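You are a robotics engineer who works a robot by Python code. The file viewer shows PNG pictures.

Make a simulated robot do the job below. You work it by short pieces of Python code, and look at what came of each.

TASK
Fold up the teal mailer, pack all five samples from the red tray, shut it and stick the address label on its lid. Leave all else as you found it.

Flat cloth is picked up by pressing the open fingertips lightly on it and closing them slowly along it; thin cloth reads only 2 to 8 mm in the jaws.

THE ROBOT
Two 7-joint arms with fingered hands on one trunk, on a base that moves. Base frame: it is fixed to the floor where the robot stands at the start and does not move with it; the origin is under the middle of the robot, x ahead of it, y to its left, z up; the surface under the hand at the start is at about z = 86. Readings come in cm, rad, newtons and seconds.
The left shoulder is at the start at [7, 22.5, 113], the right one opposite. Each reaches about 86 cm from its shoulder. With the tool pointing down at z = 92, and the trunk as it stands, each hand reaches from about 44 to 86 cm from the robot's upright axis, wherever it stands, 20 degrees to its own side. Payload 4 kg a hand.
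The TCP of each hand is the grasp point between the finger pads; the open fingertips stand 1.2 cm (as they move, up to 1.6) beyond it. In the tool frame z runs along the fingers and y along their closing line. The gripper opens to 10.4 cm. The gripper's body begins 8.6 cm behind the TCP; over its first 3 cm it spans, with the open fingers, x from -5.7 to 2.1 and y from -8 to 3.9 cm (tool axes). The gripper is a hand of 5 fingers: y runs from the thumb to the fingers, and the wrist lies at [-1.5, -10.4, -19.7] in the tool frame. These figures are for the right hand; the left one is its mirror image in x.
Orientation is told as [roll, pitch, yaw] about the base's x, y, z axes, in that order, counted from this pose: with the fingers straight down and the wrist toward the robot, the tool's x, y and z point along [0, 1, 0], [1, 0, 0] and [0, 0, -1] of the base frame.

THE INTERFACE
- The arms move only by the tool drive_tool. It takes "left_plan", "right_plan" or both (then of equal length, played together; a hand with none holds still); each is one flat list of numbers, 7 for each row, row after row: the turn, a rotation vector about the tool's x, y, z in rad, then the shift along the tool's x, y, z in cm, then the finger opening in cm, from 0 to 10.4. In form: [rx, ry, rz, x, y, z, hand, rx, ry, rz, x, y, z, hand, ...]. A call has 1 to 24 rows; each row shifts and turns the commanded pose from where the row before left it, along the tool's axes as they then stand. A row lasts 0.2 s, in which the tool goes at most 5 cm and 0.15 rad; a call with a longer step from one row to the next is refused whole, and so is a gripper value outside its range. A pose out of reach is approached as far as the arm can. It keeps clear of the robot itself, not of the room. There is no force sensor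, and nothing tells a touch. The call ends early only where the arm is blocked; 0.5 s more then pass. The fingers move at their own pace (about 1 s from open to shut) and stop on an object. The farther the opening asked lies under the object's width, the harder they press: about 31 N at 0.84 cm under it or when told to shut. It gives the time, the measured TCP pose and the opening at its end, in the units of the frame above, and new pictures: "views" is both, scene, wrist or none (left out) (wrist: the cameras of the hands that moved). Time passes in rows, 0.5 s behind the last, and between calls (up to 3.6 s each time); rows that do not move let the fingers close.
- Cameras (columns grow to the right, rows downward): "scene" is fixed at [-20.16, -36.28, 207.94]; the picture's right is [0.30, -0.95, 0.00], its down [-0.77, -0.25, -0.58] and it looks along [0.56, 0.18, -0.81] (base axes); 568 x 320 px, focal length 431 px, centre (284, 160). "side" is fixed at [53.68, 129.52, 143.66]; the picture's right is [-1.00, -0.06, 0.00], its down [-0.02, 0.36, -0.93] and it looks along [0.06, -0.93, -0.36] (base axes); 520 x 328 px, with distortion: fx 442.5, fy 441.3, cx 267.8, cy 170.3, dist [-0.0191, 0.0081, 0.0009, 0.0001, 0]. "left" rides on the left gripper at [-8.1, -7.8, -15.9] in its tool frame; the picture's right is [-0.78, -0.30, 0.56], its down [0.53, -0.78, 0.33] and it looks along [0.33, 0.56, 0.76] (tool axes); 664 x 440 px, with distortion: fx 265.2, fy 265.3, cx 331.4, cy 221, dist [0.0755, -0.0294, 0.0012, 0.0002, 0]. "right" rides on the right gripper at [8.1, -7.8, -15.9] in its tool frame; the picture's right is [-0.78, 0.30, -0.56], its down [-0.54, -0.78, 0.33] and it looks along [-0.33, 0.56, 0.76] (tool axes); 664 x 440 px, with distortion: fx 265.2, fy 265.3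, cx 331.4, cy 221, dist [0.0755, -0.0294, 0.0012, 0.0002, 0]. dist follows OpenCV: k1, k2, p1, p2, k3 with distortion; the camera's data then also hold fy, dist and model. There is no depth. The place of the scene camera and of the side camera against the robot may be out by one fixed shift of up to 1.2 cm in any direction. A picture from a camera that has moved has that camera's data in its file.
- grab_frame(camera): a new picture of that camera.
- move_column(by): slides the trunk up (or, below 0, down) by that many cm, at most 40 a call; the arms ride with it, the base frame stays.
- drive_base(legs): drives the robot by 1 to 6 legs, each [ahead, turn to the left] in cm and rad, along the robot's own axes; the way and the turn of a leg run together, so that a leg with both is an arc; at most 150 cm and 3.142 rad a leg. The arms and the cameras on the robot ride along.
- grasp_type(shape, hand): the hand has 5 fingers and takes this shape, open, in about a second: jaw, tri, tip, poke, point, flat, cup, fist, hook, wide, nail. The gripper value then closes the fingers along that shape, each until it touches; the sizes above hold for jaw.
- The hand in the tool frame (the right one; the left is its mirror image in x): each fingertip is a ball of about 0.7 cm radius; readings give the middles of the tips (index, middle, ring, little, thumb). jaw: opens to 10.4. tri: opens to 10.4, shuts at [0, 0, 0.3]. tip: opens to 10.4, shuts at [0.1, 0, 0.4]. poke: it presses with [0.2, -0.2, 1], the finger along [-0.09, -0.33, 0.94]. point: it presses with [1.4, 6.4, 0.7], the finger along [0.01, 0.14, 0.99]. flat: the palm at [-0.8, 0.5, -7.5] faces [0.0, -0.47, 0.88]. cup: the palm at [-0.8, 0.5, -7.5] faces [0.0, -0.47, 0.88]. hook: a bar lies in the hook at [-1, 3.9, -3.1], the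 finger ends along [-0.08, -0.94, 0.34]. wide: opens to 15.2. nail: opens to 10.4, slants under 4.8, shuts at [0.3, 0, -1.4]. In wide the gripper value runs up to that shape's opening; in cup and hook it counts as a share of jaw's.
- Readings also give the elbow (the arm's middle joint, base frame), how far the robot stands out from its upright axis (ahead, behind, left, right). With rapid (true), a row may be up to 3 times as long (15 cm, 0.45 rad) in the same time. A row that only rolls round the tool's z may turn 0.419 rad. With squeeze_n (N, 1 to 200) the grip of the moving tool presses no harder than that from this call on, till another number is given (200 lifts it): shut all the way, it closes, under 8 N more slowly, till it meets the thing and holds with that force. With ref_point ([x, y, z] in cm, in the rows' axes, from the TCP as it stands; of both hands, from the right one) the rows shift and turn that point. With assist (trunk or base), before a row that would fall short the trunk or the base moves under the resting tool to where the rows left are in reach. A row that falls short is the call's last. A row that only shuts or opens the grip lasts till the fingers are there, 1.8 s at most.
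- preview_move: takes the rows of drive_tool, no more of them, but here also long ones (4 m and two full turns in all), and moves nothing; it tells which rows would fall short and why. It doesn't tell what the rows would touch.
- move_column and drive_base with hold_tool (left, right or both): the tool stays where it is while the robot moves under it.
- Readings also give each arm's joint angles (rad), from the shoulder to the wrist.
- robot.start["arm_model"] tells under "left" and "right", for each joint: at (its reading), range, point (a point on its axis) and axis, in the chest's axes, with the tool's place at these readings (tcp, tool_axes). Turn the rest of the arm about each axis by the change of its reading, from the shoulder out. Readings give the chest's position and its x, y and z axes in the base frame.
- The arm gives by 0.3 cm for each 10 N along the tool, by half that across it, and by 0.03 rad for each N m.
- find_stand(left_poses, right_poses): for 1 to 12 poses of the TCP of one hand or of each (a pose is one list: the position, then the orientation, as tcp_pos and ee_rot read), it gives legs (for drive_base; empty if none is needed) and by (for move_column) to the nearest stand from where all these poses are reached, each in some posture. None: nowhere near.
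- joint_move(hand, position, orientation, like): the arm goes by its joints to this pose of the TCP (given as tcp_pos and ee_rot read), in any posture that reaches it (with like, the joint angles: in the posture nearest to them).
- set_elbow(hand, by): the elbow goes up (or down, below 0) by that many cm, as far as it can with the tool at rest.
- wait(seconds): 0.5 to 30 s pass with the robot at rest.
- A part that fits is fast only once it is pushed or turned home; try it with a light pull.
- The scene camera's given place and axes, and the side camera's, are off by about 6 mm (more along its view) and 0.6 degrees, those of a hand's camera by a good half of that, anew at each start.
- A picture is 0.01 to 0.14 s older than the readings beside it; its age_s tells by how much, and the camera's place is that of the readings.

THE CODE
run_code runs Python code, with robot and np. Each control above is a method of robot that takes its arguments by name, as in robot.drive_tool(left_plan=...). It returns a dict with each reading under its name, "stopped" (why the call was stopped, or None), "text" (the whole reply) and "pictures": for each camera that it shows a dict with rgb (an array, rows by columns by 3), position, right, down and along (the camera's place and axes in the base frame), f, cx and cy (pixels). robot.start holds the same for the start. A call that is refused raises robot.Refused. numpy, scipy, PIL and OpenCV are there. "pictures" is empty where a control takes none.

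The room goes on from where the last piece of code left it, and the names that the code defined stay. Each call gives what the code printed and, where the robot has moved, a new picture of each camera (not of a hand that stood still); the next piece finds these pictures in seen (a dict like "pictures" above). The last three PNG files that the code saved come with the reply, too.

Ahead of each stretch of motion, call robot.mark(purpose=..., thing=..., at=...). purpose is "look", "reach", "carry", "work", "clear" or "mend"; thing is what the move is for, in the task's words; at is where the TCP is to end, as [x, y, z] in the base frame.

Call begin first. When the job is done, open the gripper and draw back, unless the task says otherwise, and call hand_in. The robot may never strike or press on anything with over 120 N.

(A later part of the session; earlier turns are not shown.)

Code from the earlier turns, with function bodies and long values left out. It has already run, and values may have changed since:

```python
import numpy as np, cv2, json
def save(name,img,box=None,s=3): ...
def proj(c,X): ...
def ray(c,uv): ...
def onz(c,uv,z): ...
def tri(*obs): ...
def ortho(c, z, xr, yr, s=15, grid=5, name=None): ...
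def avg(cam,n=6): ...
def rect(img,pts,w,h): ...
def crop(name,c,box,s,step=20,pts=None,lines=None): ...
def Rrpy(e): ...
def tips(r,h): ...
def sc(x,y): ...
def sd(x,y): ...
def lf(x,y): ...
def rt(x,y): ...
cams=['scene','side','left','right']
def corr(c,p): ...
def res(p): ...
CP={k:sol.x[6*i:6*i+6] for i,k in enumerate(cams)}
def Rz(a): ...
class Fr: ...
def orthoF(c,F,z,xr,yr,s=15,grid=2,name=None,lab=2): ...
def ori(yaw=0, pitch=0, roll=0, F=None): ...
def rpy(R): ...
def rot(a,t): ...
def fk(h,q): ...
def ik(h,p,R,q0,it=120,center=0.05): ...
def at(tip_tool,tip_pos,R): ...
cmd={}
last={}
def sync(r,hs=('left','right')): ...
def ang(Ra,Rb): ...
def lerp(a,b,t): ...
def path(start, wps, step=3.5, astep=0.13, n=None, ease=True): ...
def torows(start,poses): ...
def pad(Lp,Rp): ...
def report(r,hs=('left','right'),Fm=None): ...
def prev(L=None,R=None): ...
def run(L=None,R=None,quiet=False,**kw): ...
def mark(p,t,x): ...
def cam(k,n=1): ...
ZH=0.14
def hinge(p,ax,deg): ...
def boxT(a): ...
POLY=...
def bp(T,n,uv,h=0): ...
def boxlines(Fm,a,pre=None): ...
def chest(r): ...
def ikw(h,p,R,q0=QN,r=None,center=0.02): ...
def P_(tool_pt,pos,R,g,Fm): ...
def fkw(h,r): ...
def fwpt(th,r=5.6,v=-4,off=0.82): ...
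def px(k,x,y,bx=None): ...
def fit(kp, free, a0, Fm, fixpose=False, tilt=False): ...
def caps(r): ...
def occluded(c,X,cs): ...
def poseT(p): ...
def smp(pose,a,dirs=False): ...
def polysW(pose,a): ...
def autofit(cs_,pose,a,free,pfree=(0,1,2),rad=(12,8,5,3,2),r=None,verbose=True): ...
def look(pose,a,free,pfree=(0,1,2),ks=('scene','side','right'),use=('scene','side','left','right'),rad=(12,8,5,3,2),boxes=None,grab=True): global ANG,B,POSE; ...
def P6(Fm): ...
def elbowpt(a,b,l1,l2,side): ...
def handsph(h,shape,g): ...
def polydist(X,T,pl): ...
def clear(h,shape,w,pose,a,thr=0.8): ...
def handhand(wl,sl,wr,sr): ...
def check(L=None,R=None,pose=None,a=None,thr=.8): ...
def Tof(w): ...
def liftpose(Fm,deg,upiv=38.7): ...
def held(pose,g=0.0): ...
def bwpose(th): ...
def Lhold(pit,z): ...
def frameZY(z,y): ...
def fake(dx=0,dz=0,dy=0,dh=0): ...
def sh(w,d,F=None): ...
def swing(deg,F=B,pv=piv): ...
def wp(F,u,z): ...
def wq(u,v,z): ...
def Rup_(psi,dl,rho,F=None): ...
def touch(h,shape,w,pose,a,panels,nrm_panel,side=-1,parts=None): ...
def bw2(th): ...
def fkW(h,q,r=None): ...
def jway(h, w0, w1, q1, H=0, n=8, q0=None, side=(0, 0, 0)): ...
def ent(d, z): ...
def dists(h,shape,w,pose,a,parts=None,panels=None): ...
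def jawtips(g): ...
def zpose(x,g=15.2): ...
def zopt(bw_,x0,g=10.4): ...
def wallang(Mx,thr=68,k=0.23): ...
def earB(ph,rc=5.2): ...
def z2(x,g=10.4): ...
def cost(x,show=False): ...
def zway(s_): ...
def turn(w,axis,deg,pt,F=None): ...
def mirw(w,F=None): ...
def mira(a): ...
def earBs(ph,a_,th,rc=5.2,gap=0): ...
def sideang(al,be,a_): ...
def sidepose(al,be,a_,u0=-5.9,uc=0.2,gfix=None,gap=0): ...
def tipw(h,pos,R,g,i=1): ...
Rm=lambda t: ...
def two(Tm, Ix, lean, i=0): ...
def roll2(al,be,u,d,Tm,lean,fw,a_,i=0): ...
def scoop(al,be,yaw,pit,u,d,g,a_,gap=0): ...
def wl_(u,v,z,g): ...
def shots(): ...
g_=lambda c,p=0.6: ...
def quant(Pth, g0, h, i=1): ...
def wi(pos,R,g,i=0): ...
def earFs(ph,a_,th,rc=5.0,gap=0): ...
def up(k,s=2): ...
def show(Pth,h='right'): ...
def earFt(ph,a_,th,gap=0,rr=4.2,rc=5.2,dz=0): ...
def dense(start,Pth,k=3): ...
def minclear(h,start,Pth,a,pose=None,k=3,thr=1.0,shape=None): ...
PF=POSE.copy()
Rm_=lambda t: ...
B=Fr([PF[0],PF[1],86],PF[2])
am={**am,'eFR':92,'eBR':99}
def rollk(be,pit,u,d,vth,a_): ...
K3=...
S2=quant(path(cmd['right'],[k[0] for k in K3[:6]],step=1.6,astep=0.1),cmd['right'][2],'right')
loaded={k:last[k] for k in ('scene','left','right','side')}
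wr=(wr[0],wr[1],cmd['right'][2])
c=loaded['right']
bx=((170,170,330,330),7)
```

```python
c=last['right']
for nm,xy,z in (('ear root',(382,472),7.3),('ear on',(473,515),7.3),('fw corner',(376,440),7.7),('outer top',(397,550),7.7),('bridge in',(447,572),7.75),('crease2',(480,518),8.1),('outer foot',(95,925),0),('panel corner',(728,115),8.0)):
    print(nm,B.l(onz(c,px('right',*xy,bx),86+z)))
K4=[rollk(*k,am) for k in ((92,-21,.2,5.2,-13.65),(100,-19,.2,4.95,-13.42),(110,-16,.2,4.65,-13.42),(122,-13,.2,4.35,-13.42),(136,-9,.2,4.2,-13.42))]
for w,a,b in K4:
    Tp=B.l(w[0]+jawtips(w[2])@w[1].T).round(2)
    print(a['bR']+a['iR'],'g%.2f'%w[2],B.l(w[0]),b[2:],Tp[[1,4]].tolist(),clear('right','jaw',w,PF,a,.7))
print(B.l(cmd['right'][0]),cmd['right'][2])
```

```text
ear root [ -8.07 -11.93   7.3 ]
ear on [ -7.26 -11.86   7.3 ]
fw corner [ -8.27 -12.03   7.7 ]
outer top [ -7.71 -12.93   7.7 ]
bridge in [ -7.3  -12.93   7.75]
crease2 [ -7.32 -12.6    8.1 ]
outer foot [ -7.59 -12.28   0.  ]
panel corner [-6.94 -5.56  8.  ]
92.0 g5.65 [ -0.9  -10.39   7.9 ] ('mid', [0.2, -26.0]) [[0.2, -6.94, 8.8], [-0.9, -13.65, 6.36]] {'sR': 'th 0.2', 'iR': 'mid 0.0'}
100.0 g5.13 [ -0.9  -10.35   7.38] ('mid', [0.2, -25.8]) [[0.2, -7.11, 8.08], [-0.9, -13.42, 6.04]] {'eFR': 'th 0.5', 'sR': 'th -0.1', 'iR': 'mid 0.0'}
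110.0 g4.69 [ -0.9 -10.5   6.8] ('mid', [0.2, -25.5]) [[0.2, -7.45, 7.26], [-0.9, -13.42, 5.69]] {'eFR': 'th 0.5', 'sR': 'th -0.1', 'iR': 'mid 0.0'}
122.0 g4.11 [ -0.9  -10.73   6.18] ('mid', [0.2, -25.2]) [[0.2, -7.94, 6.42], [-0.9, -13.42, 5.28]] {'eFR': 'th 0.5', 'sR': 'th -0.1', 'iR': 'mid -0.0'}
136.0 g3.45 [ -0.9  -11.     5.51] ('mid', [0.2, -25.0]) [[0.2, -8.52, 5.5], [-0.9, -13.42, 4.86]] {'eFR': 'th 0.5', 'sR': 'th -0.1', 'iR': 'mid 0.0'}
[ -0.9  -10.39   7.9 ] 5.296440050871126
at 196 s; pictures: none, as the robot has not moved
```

```python
PF[:2]+=(B.R@[0.1,0.35,0])[:2]; POSE=PF.copy(); B=Fr([PF[0],PF[1],86],PF[2])
K4=[rollk(*k,am) for k in ((95,-20,.2,4.8,-13.52),(104,-18,.2,4.55,-13.5),(113,-15,.2,4.3,-13.5),(124,-12,.2,4.05,-13.5),(137,-9,.2,3.9,-13.5))]
print(B.l(cmd['right'][0]+jawtips(cmd['right'][2])@cmd['right'][1].T)[[1,4]])
for w,a,b in K4: print(a['bR']+a['iR'],round(w[2],2),B.l(w[0]+jawtips(w[2])@w[1].T).round(2)[[1,4]].tolist())
S3=quant([k[0] for k in K4],cmd['right'][2],'right',4)
print([round(w[2],2) for w in S3])
mark('work','mailer: right inner wall',S3[-1][0])
r=run(R=S3[:3])
err=B.R.T@(np.array(r['right_tcp_pos'])-cmd['right'][0])
last['mid']=cam('right',2); crop('a.png',g_(last['mid']),(170,170,330,330),7,step=0)
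if err[2]<0.2:
    r=run(R=S3[3:])
crop('b.png',g_(cam('right',2)),(170,150,330,310),7,step=0)
crop('c.png',g_(cam('left',2)),(90,0,420,190),3.6,step=0)
```

```text
[[  0.1   -7.45   8.74]
 [ -1.   -13.83   6.43]]
95.0 5.08 [[0.2, -7.3, 8.55], [-0.9, -13.52, 6.42]]
104.0 4.77 [[0.2, -7.5, 7.81], [-0.9, -13.5, 5.99]]
113.0 4.37 [[0.2, -7.81, 7.14], [-0.9, -13.5, 5.75]]
124.0 3.86 [[0.2, -8.24, 6.43], [-0.9, -13.5, 5.45]]
137.0 3.28 [[0.2, -8.77, 5.66], [-0.9, -13.5, 5.04]]
[np.float64(5.3), 4.77, 4.37, 3.86, 3.28]
t 196.8
right tcp(B) [ -0.94 -11.04   6.92] err [-0.04 -0.32  0.14] rot err [ 0. -0. -0.] w 3.65 q [ 0.49  0.62 -0.47  1.81  1.52 -1.36 -0.9 ]
   tips(B) [[-1.53, -8.75, 7.25], [0.2, -8.61, 7.27], [1.81, -8.77, 7.58], [3.27, -8.91, 8.75], [-0.89, -13.01, 6.19]]
t 198.6
right tcp(B) [ -0.87 -11.2    5.78] err [ 0.03 -0.03  0.1 ] rot err [ 0.   -0.01 -0.  ] w 3.3 q [ 0.53  0.61 -0.53  1.82  1.44 -1.4  -0.85]
   tips(B) [[-1.43, -8.85, 5.77], [0.27, -8.88, 5.76], [1.94, -9.15, 6.1], [3.27, -9.13, 7.3], [-0.82, -13.23, 5.26]]
at 200 s; pictures: scene, right, side, a.png, b.png, c.png
```

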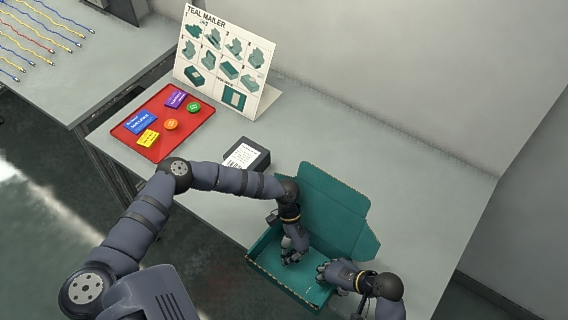

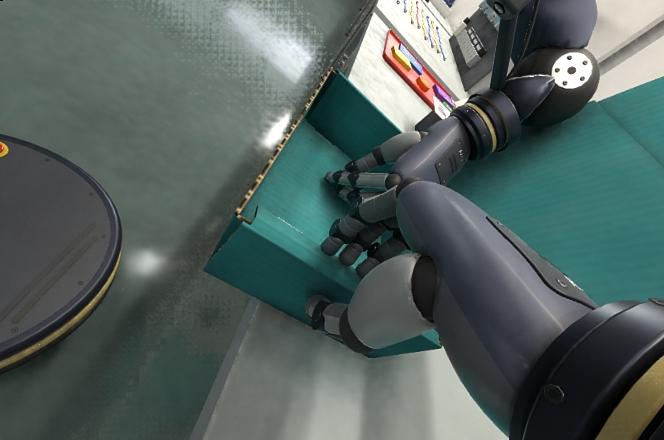

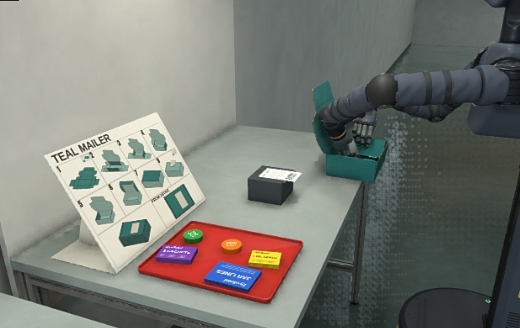

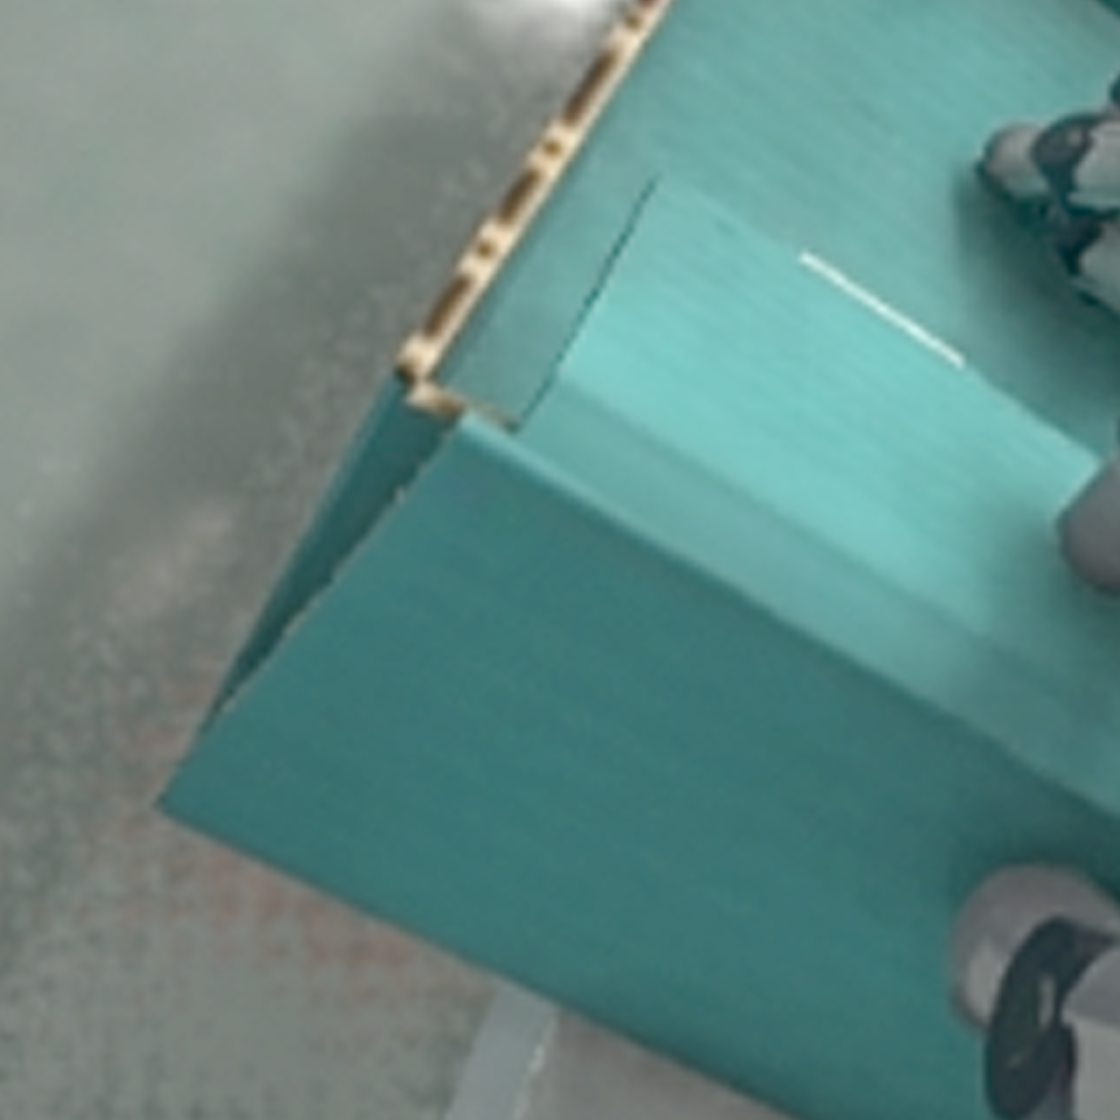

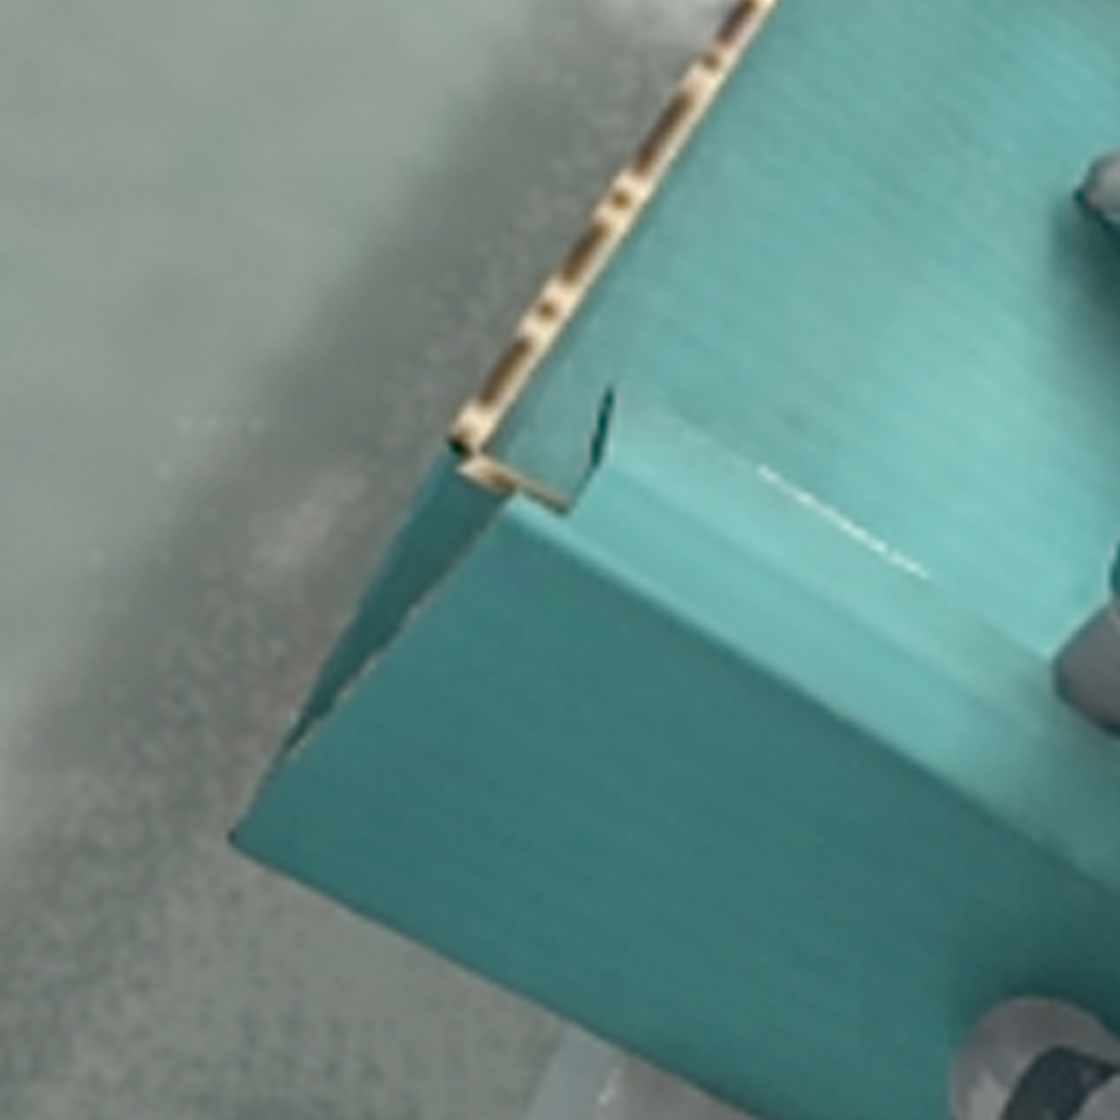

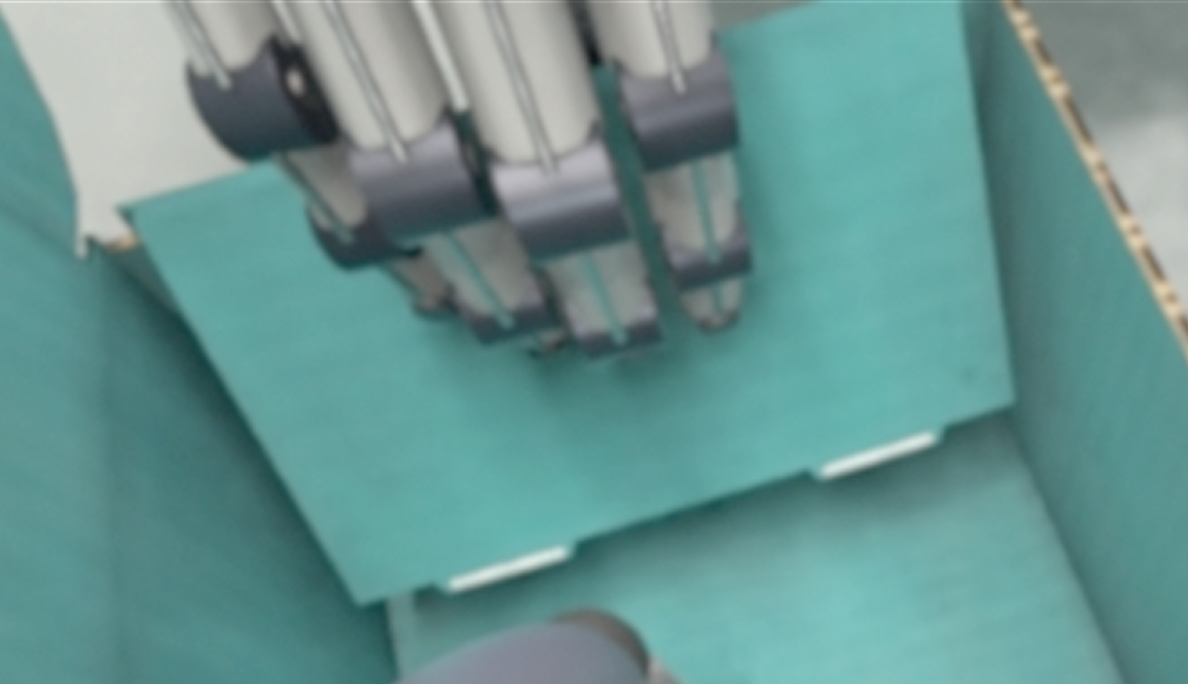

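```python
Rq=ori(90,0,0,B); g0=cmd['right'][2]
def wr_(u,v,z,g,pit=0): return (B.w([u,v,z]),ori(90,pit,0,B),g)
S4=[wr_(-.9,-11.2,4.8,g0,-6.5),wr_(-.9,-11.3,3.6,g0,-3.5),wr_(-.9,-11.4,2.5,g0,-1),wr_(-.9,-11.5,1.78,g0),wr_(-.9,-11.95,1.75,1.5),wr_(-.9,-12.3,1.8,0),wr_(-.9,-12.3,1.8,0),wr_(-.9,-12.3,1.8,0)]
mark('work','mailer: right inner wall',S4[-1][0])
r=run(R=S4)
print(r['right_fingertips'])
crop('a.png',g_(cam('right',2)),(170,150,380,380),5,step=0)
crop('b.png',g_(cam('left',4)),(90,0,420,190),3.8,step=0)
```

```text
t 202.1
right tcp(B) [ -0.92 -12.64   1.58] err [-0.02 -0.34 -0.22] rot err [-0.01  0.   -0.  ] w 1.98 q [ 0.55  0.61 -0.63  1.78  1.3  -1.42 -0.83]
   tips(B) [[-1.5, -11.01, 1.32], [0.21, -11.01, 1.37], [1.74, -10.91, 1.58], [3.28, -10.83, 2.8], [-1.07, -12.79, 1.67]]
[[0.59, 1.63, 0.25], [-1.12, 1.64, 0.2], [-2.65, 1.74, -0.02], [-4.19, 1.82, -1.25], [0.15, -0.15, -0.09]]
at 204 s; pictures: scene, right, side, a.png, b.png
```

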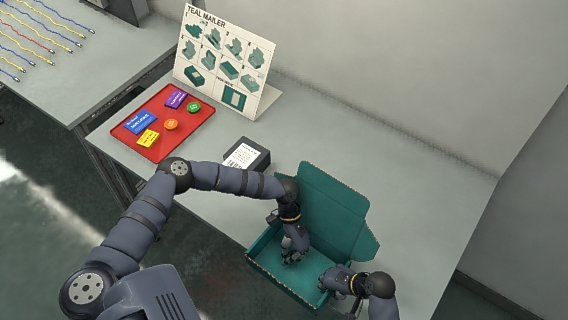

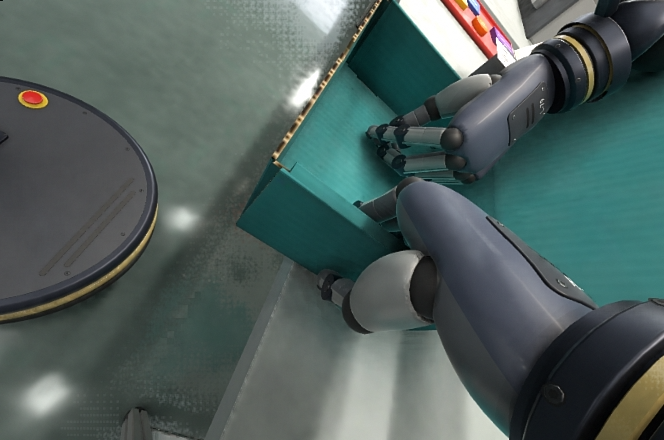

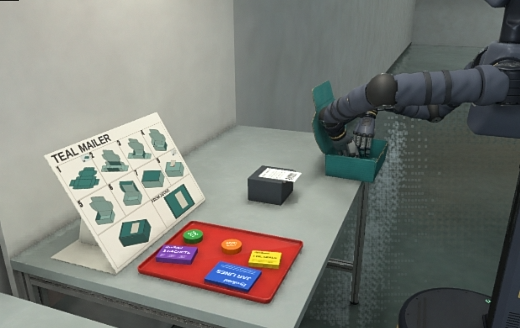

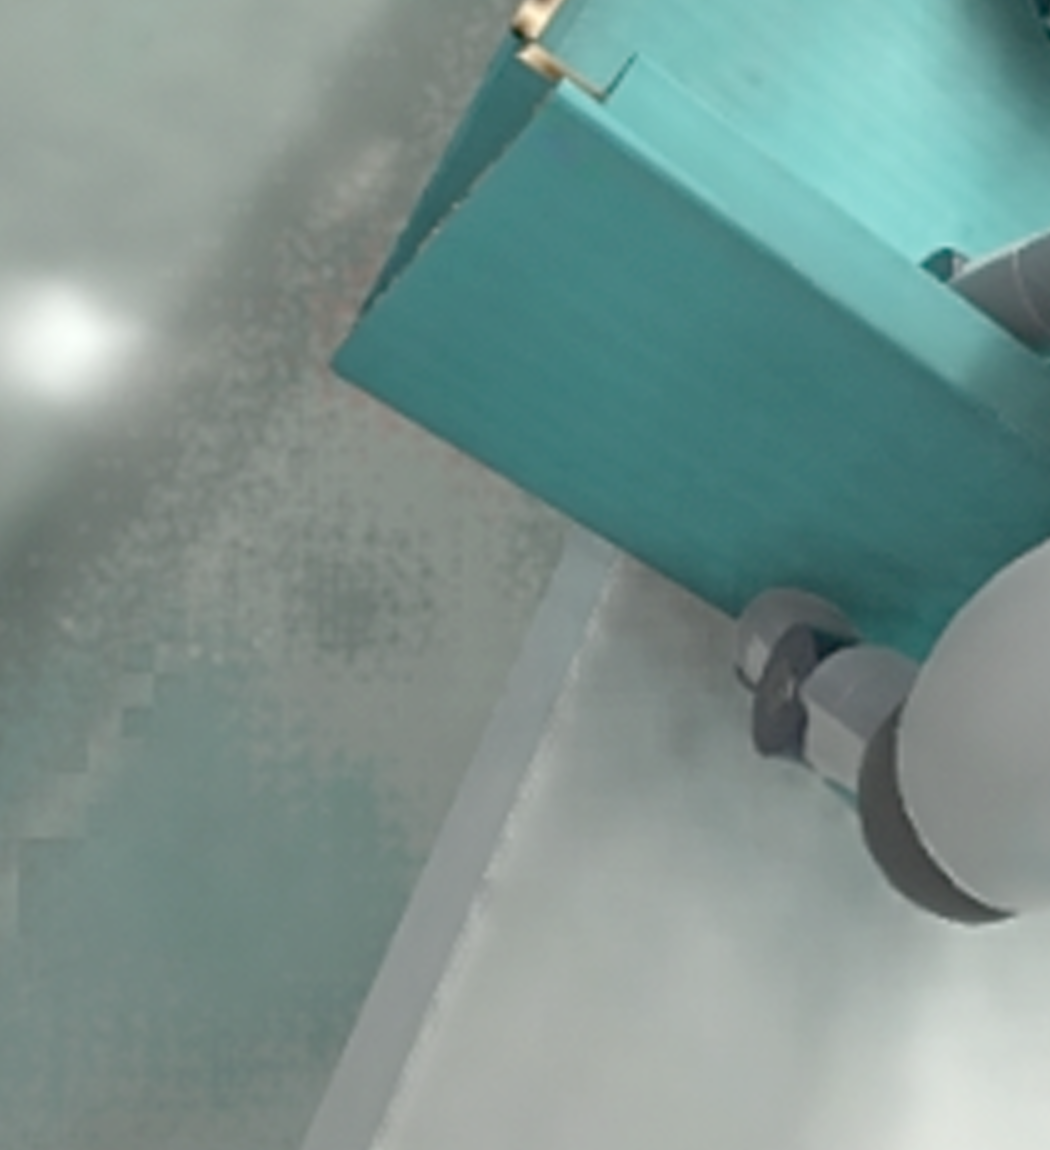

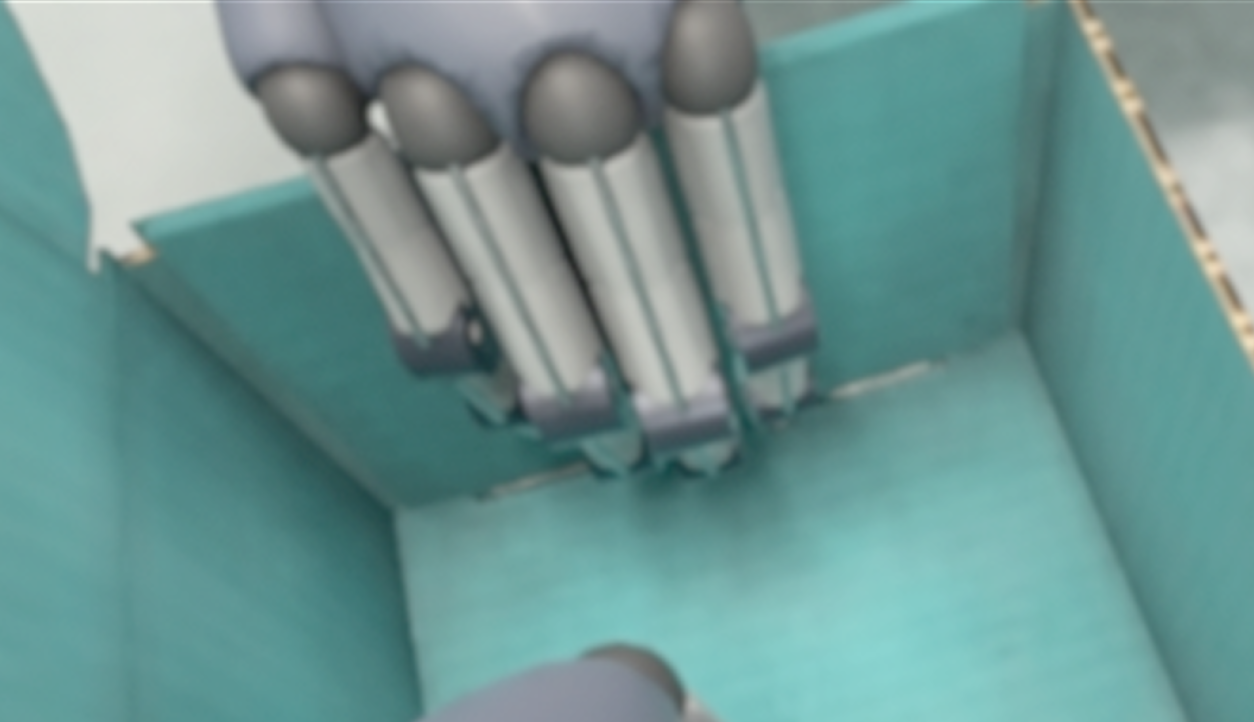

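```python
mark('work','mailer: right inner wall',B.w([-0.5,-12.3,8.45]))
r=run(R=[wr_(-.9,-12.3,1.55,0),wr_(-.9,-12.3,1.48,0),wr_(-.9,-12.3,1.65,2.0),wr_(-.9,-12.25,2.8,3.2),wr_(-.9,-12.25,5.8,3.2),wr_(-.9,-12.25,8.8,3.2),wr_(-.9,-12.25,10.2,3.2)])
look(PF,{**sideang(90,180,am),'eFR':90,'eBR':90,'fw':87,'bw':86},[],pfree=(0,1,2),ks=('scene','right'))
crop('c.png',g_(cam('left',4)),(90,0,420,190),3.8,step=0)
```

```text
t 205.7
right tcp(B) [ -0.87 -12.18  10.31] err [0.03 0.07 0.11] rot err [-0. -0. -0.] w 3.21 q [ 0.69  0.62 -0.59  1.88  1.39 -1.56 -0.67]
   tips(B) [[-1.42, -9.98, 10.01], [0.08, -9.89, 10.0], [1.88, -9.74, 10.37], [3.37, -9.71, 11.61], [-0.81, -14.59, 10.03]]
pose [ 30.31 -25.66  -0.34   0.     0.     0.  ] yaw -19.6 TB [  3.96 -17.01   0.  ] {} n [121, 198, 28, 78] med 0.41
at 206 s; pictures: scene, right, side, a.png, b.png, c.png
```

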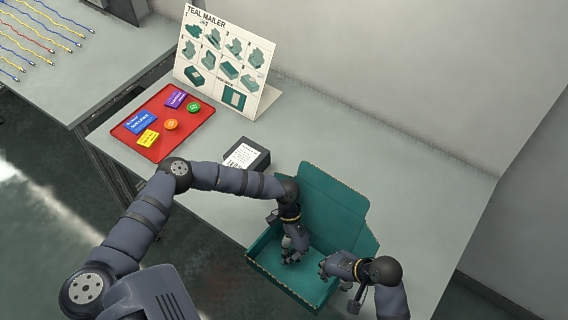

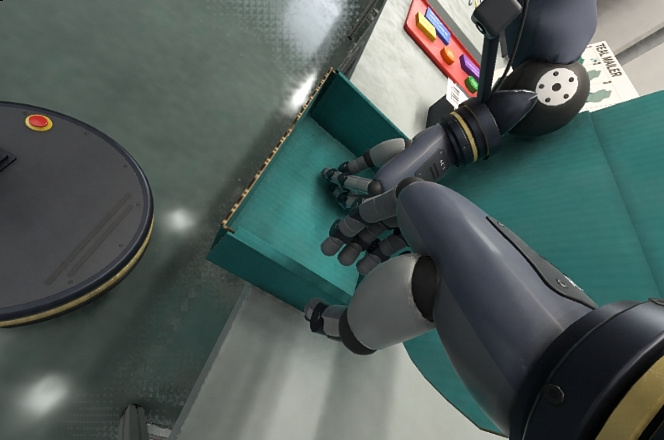

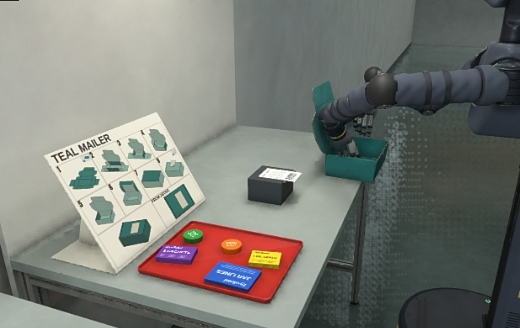

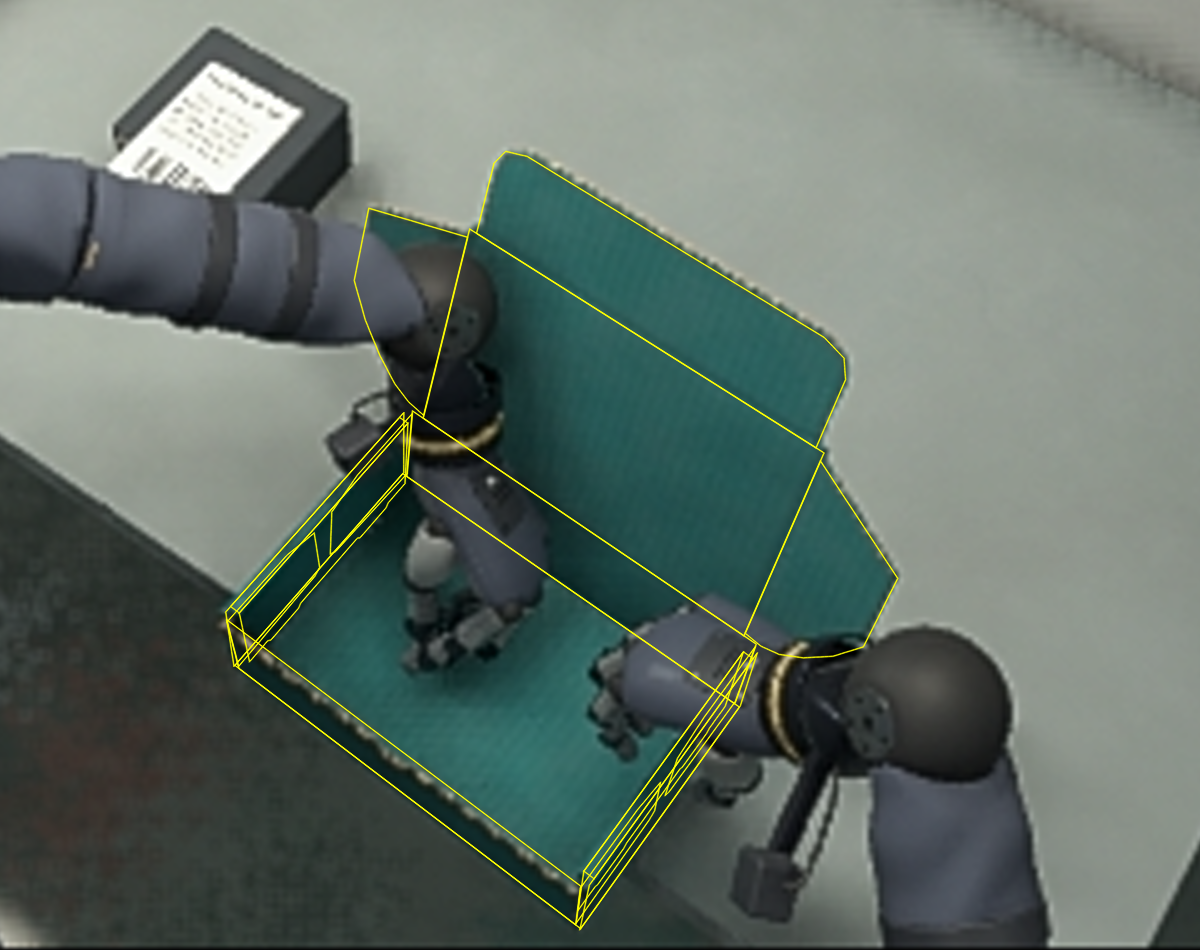

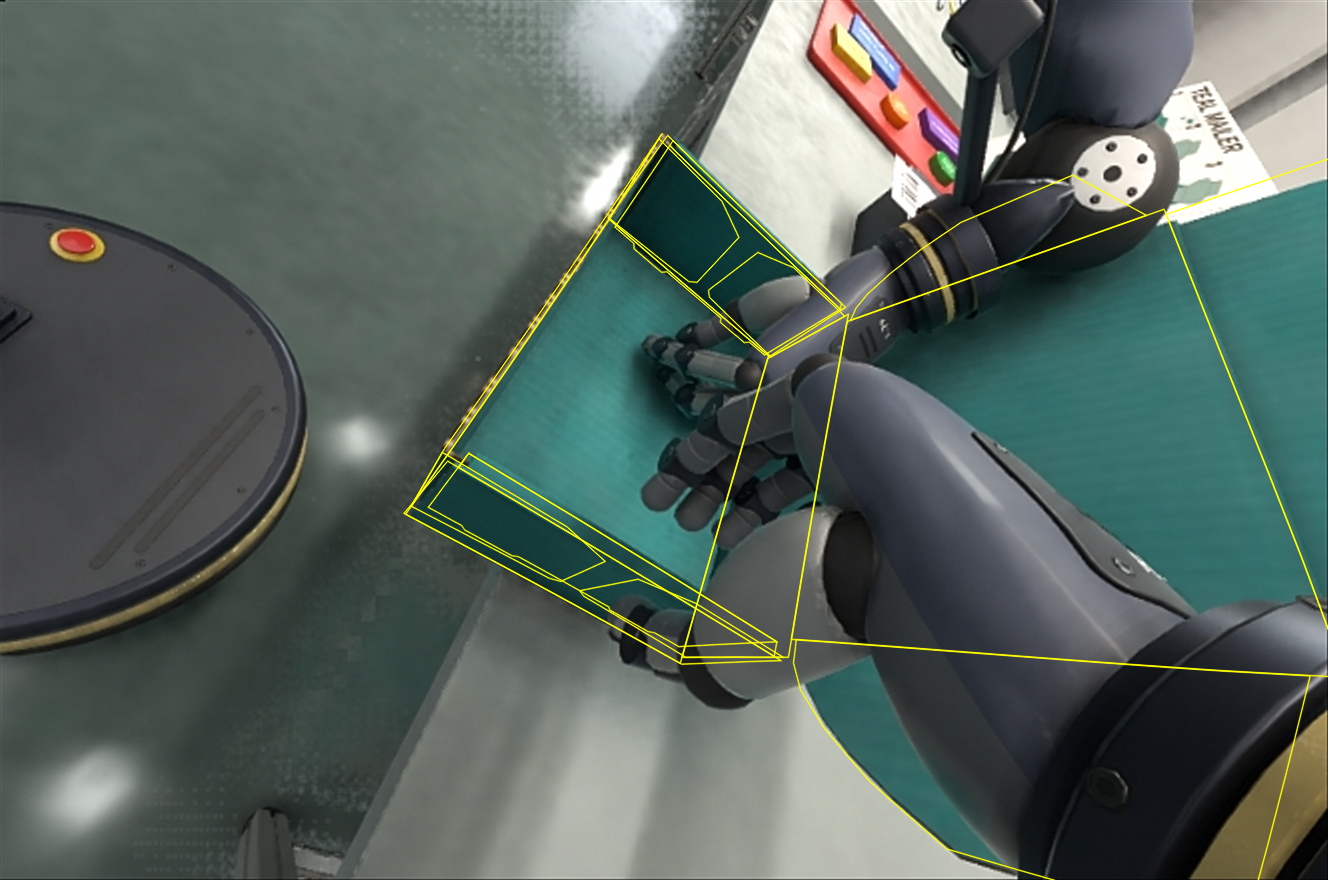

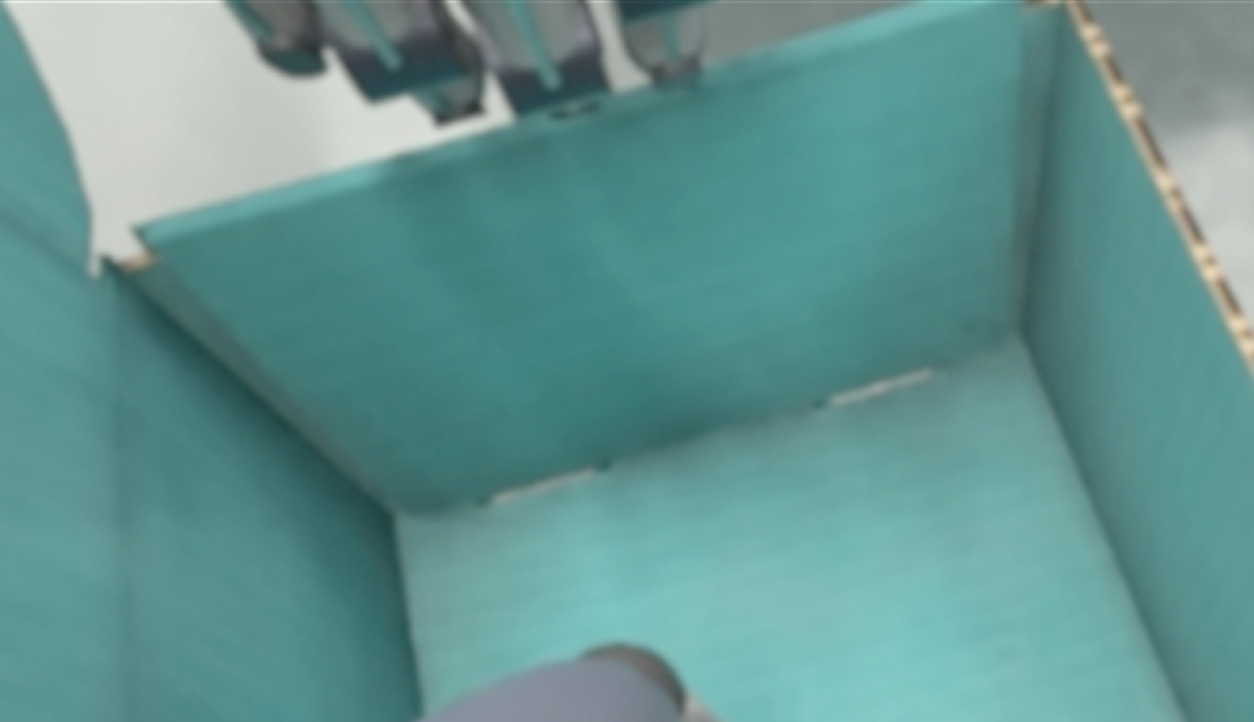

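```python
PF=POSE.copy()
before=cam('left',6)
mark('work','mailer: right inner wall',B.w([-0.5,-12.35,8.4]))
r=run(R=[wr_(-.7,-12.35,10.0,1.5),wr_(-.5,-12.35,9.7,0),wr_(-.5,-12.35,9.1,0),wr_(-.5,-12.35,8.5,0),wr_(-.5,-12.35,8.3,0)])
after=cam('left',6)
crop('a.png',g_(before),(180,70,380,150),6,step=0); crop('b.png',g_(after),(180,70,380,150),6,step=0)
crop('c.png',g_(after),(230,330,520,440),4.2,step=0)
```

```text
t 207.2
right tcp(B) [ -0.65 -12.03   8.53] err [-0.15  0.32  0.23] rot err [ 0. -0.  0.] w 0.0 q [ 0.66  0.62 -0.6   1.86  1.36 -1.52 -0.69]
   tips(B) [[-1.24, -11.29, 8.1], [0.38, -11.18, 8.15], [2.09, -11.4, 8.49], [3.56, -11.47, 9.65], [-0.62, -12.66, 8.21]]
at 208 s; pictures: scene, right, side, a.png, b.png, c.png
```

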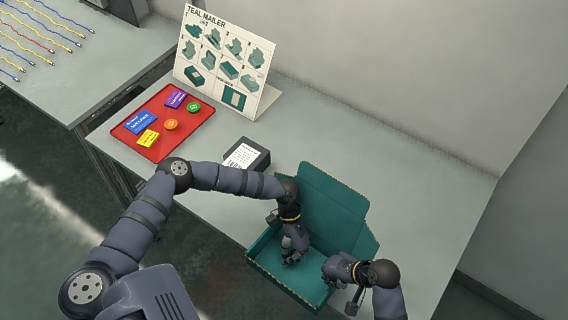

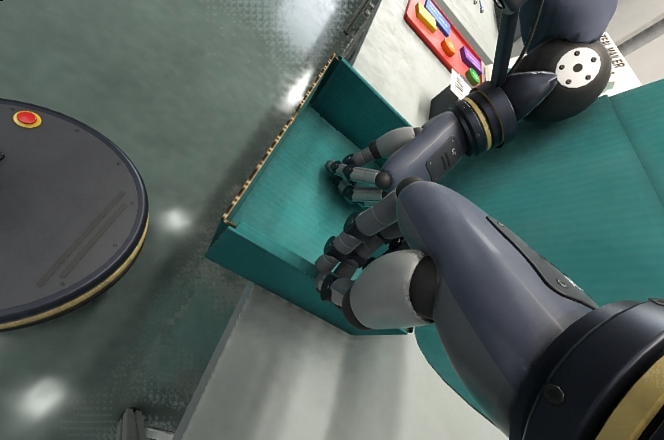

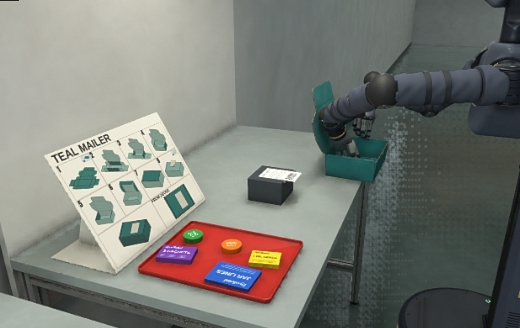

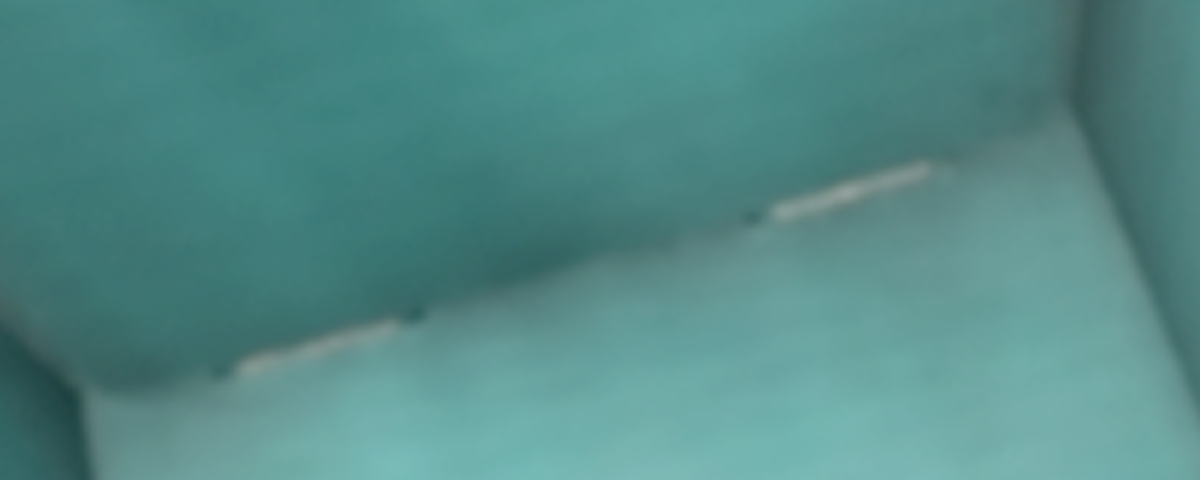

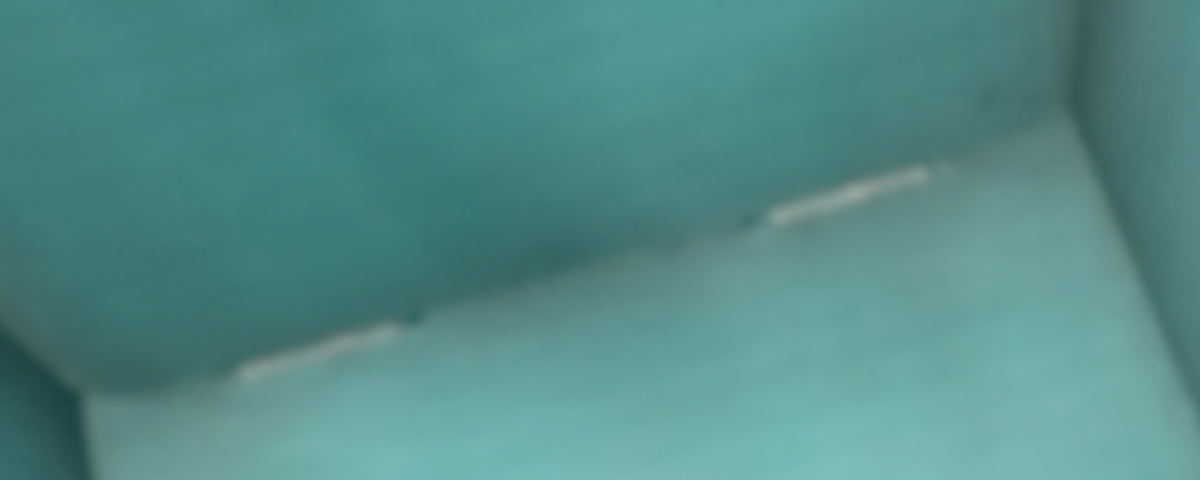

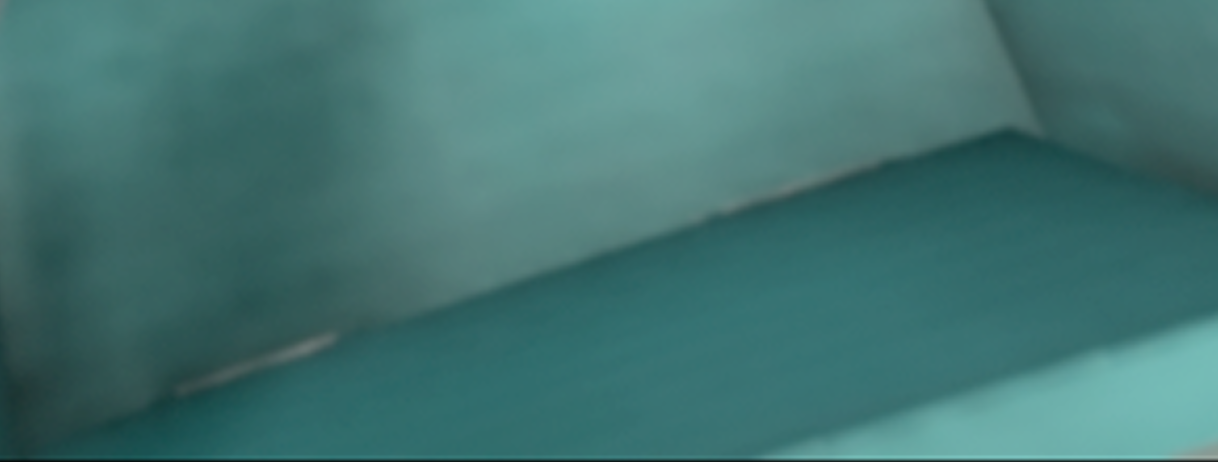

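```python
print(r['text'][:200])
cs=cam('scene',8); cd=cam('side',8); cr=cam('right',6)
crop('a.png',cs,(105,75,225,170),10,step=10)
crop('b.png',cd,(135,215,310,310),7,step=10)
crop('c.png',cr,(395,0,500,100),10,step=10)
print(CP)
print(POLY['dR'],POLY['tuck'],POLY['lid'])
```

```text
time_s: 207.2
left_tcp_pos: [30.84, -21.05, 87.78]
left_ee_rot: [-0.454, 0.241, -1.868]
left_gripper_width: 0.0
left_shape: jaw
left_fingertips: [[-0.6, 0.09, 0.44], [1.1, 0.1, 0.2], [2.63, -0.44, -0.
{'scene': array([ 0.02,  0.  , -0.01,  0.83,  0.23,  0.07]), 'side': array([-0.  ,  0.  ,  0.  , -0.38, -0.04,  0.59]), 'left': array([-0.  ,  0.  ,  0.  , -0.3 ,  0.  ,  0.27]), 'right': array([ 0.  ,  0.  ,  0.  , -0.02,  0.12,  0.01])}
[(15.95, -11.48), (16.2, -12.7), (16.9, -13.9), (18.3, -15.3), (20.3, -16.8), (22.75, -18.1), (28.7, -18.1), (31.05, -11.48)] [(31.7, -11), (37, -11), (38.2, -10.5), (38.7, -9.2), (38.7, 9.2), (38.2, 10.5), (37, 11), (31.7, 11)] [(15.7, -11.48), (31.7, -11.48), (31.7, 11.48), (15.7, 11.48)]
at 212 s; pictures: a.png, b.png, c.png
```

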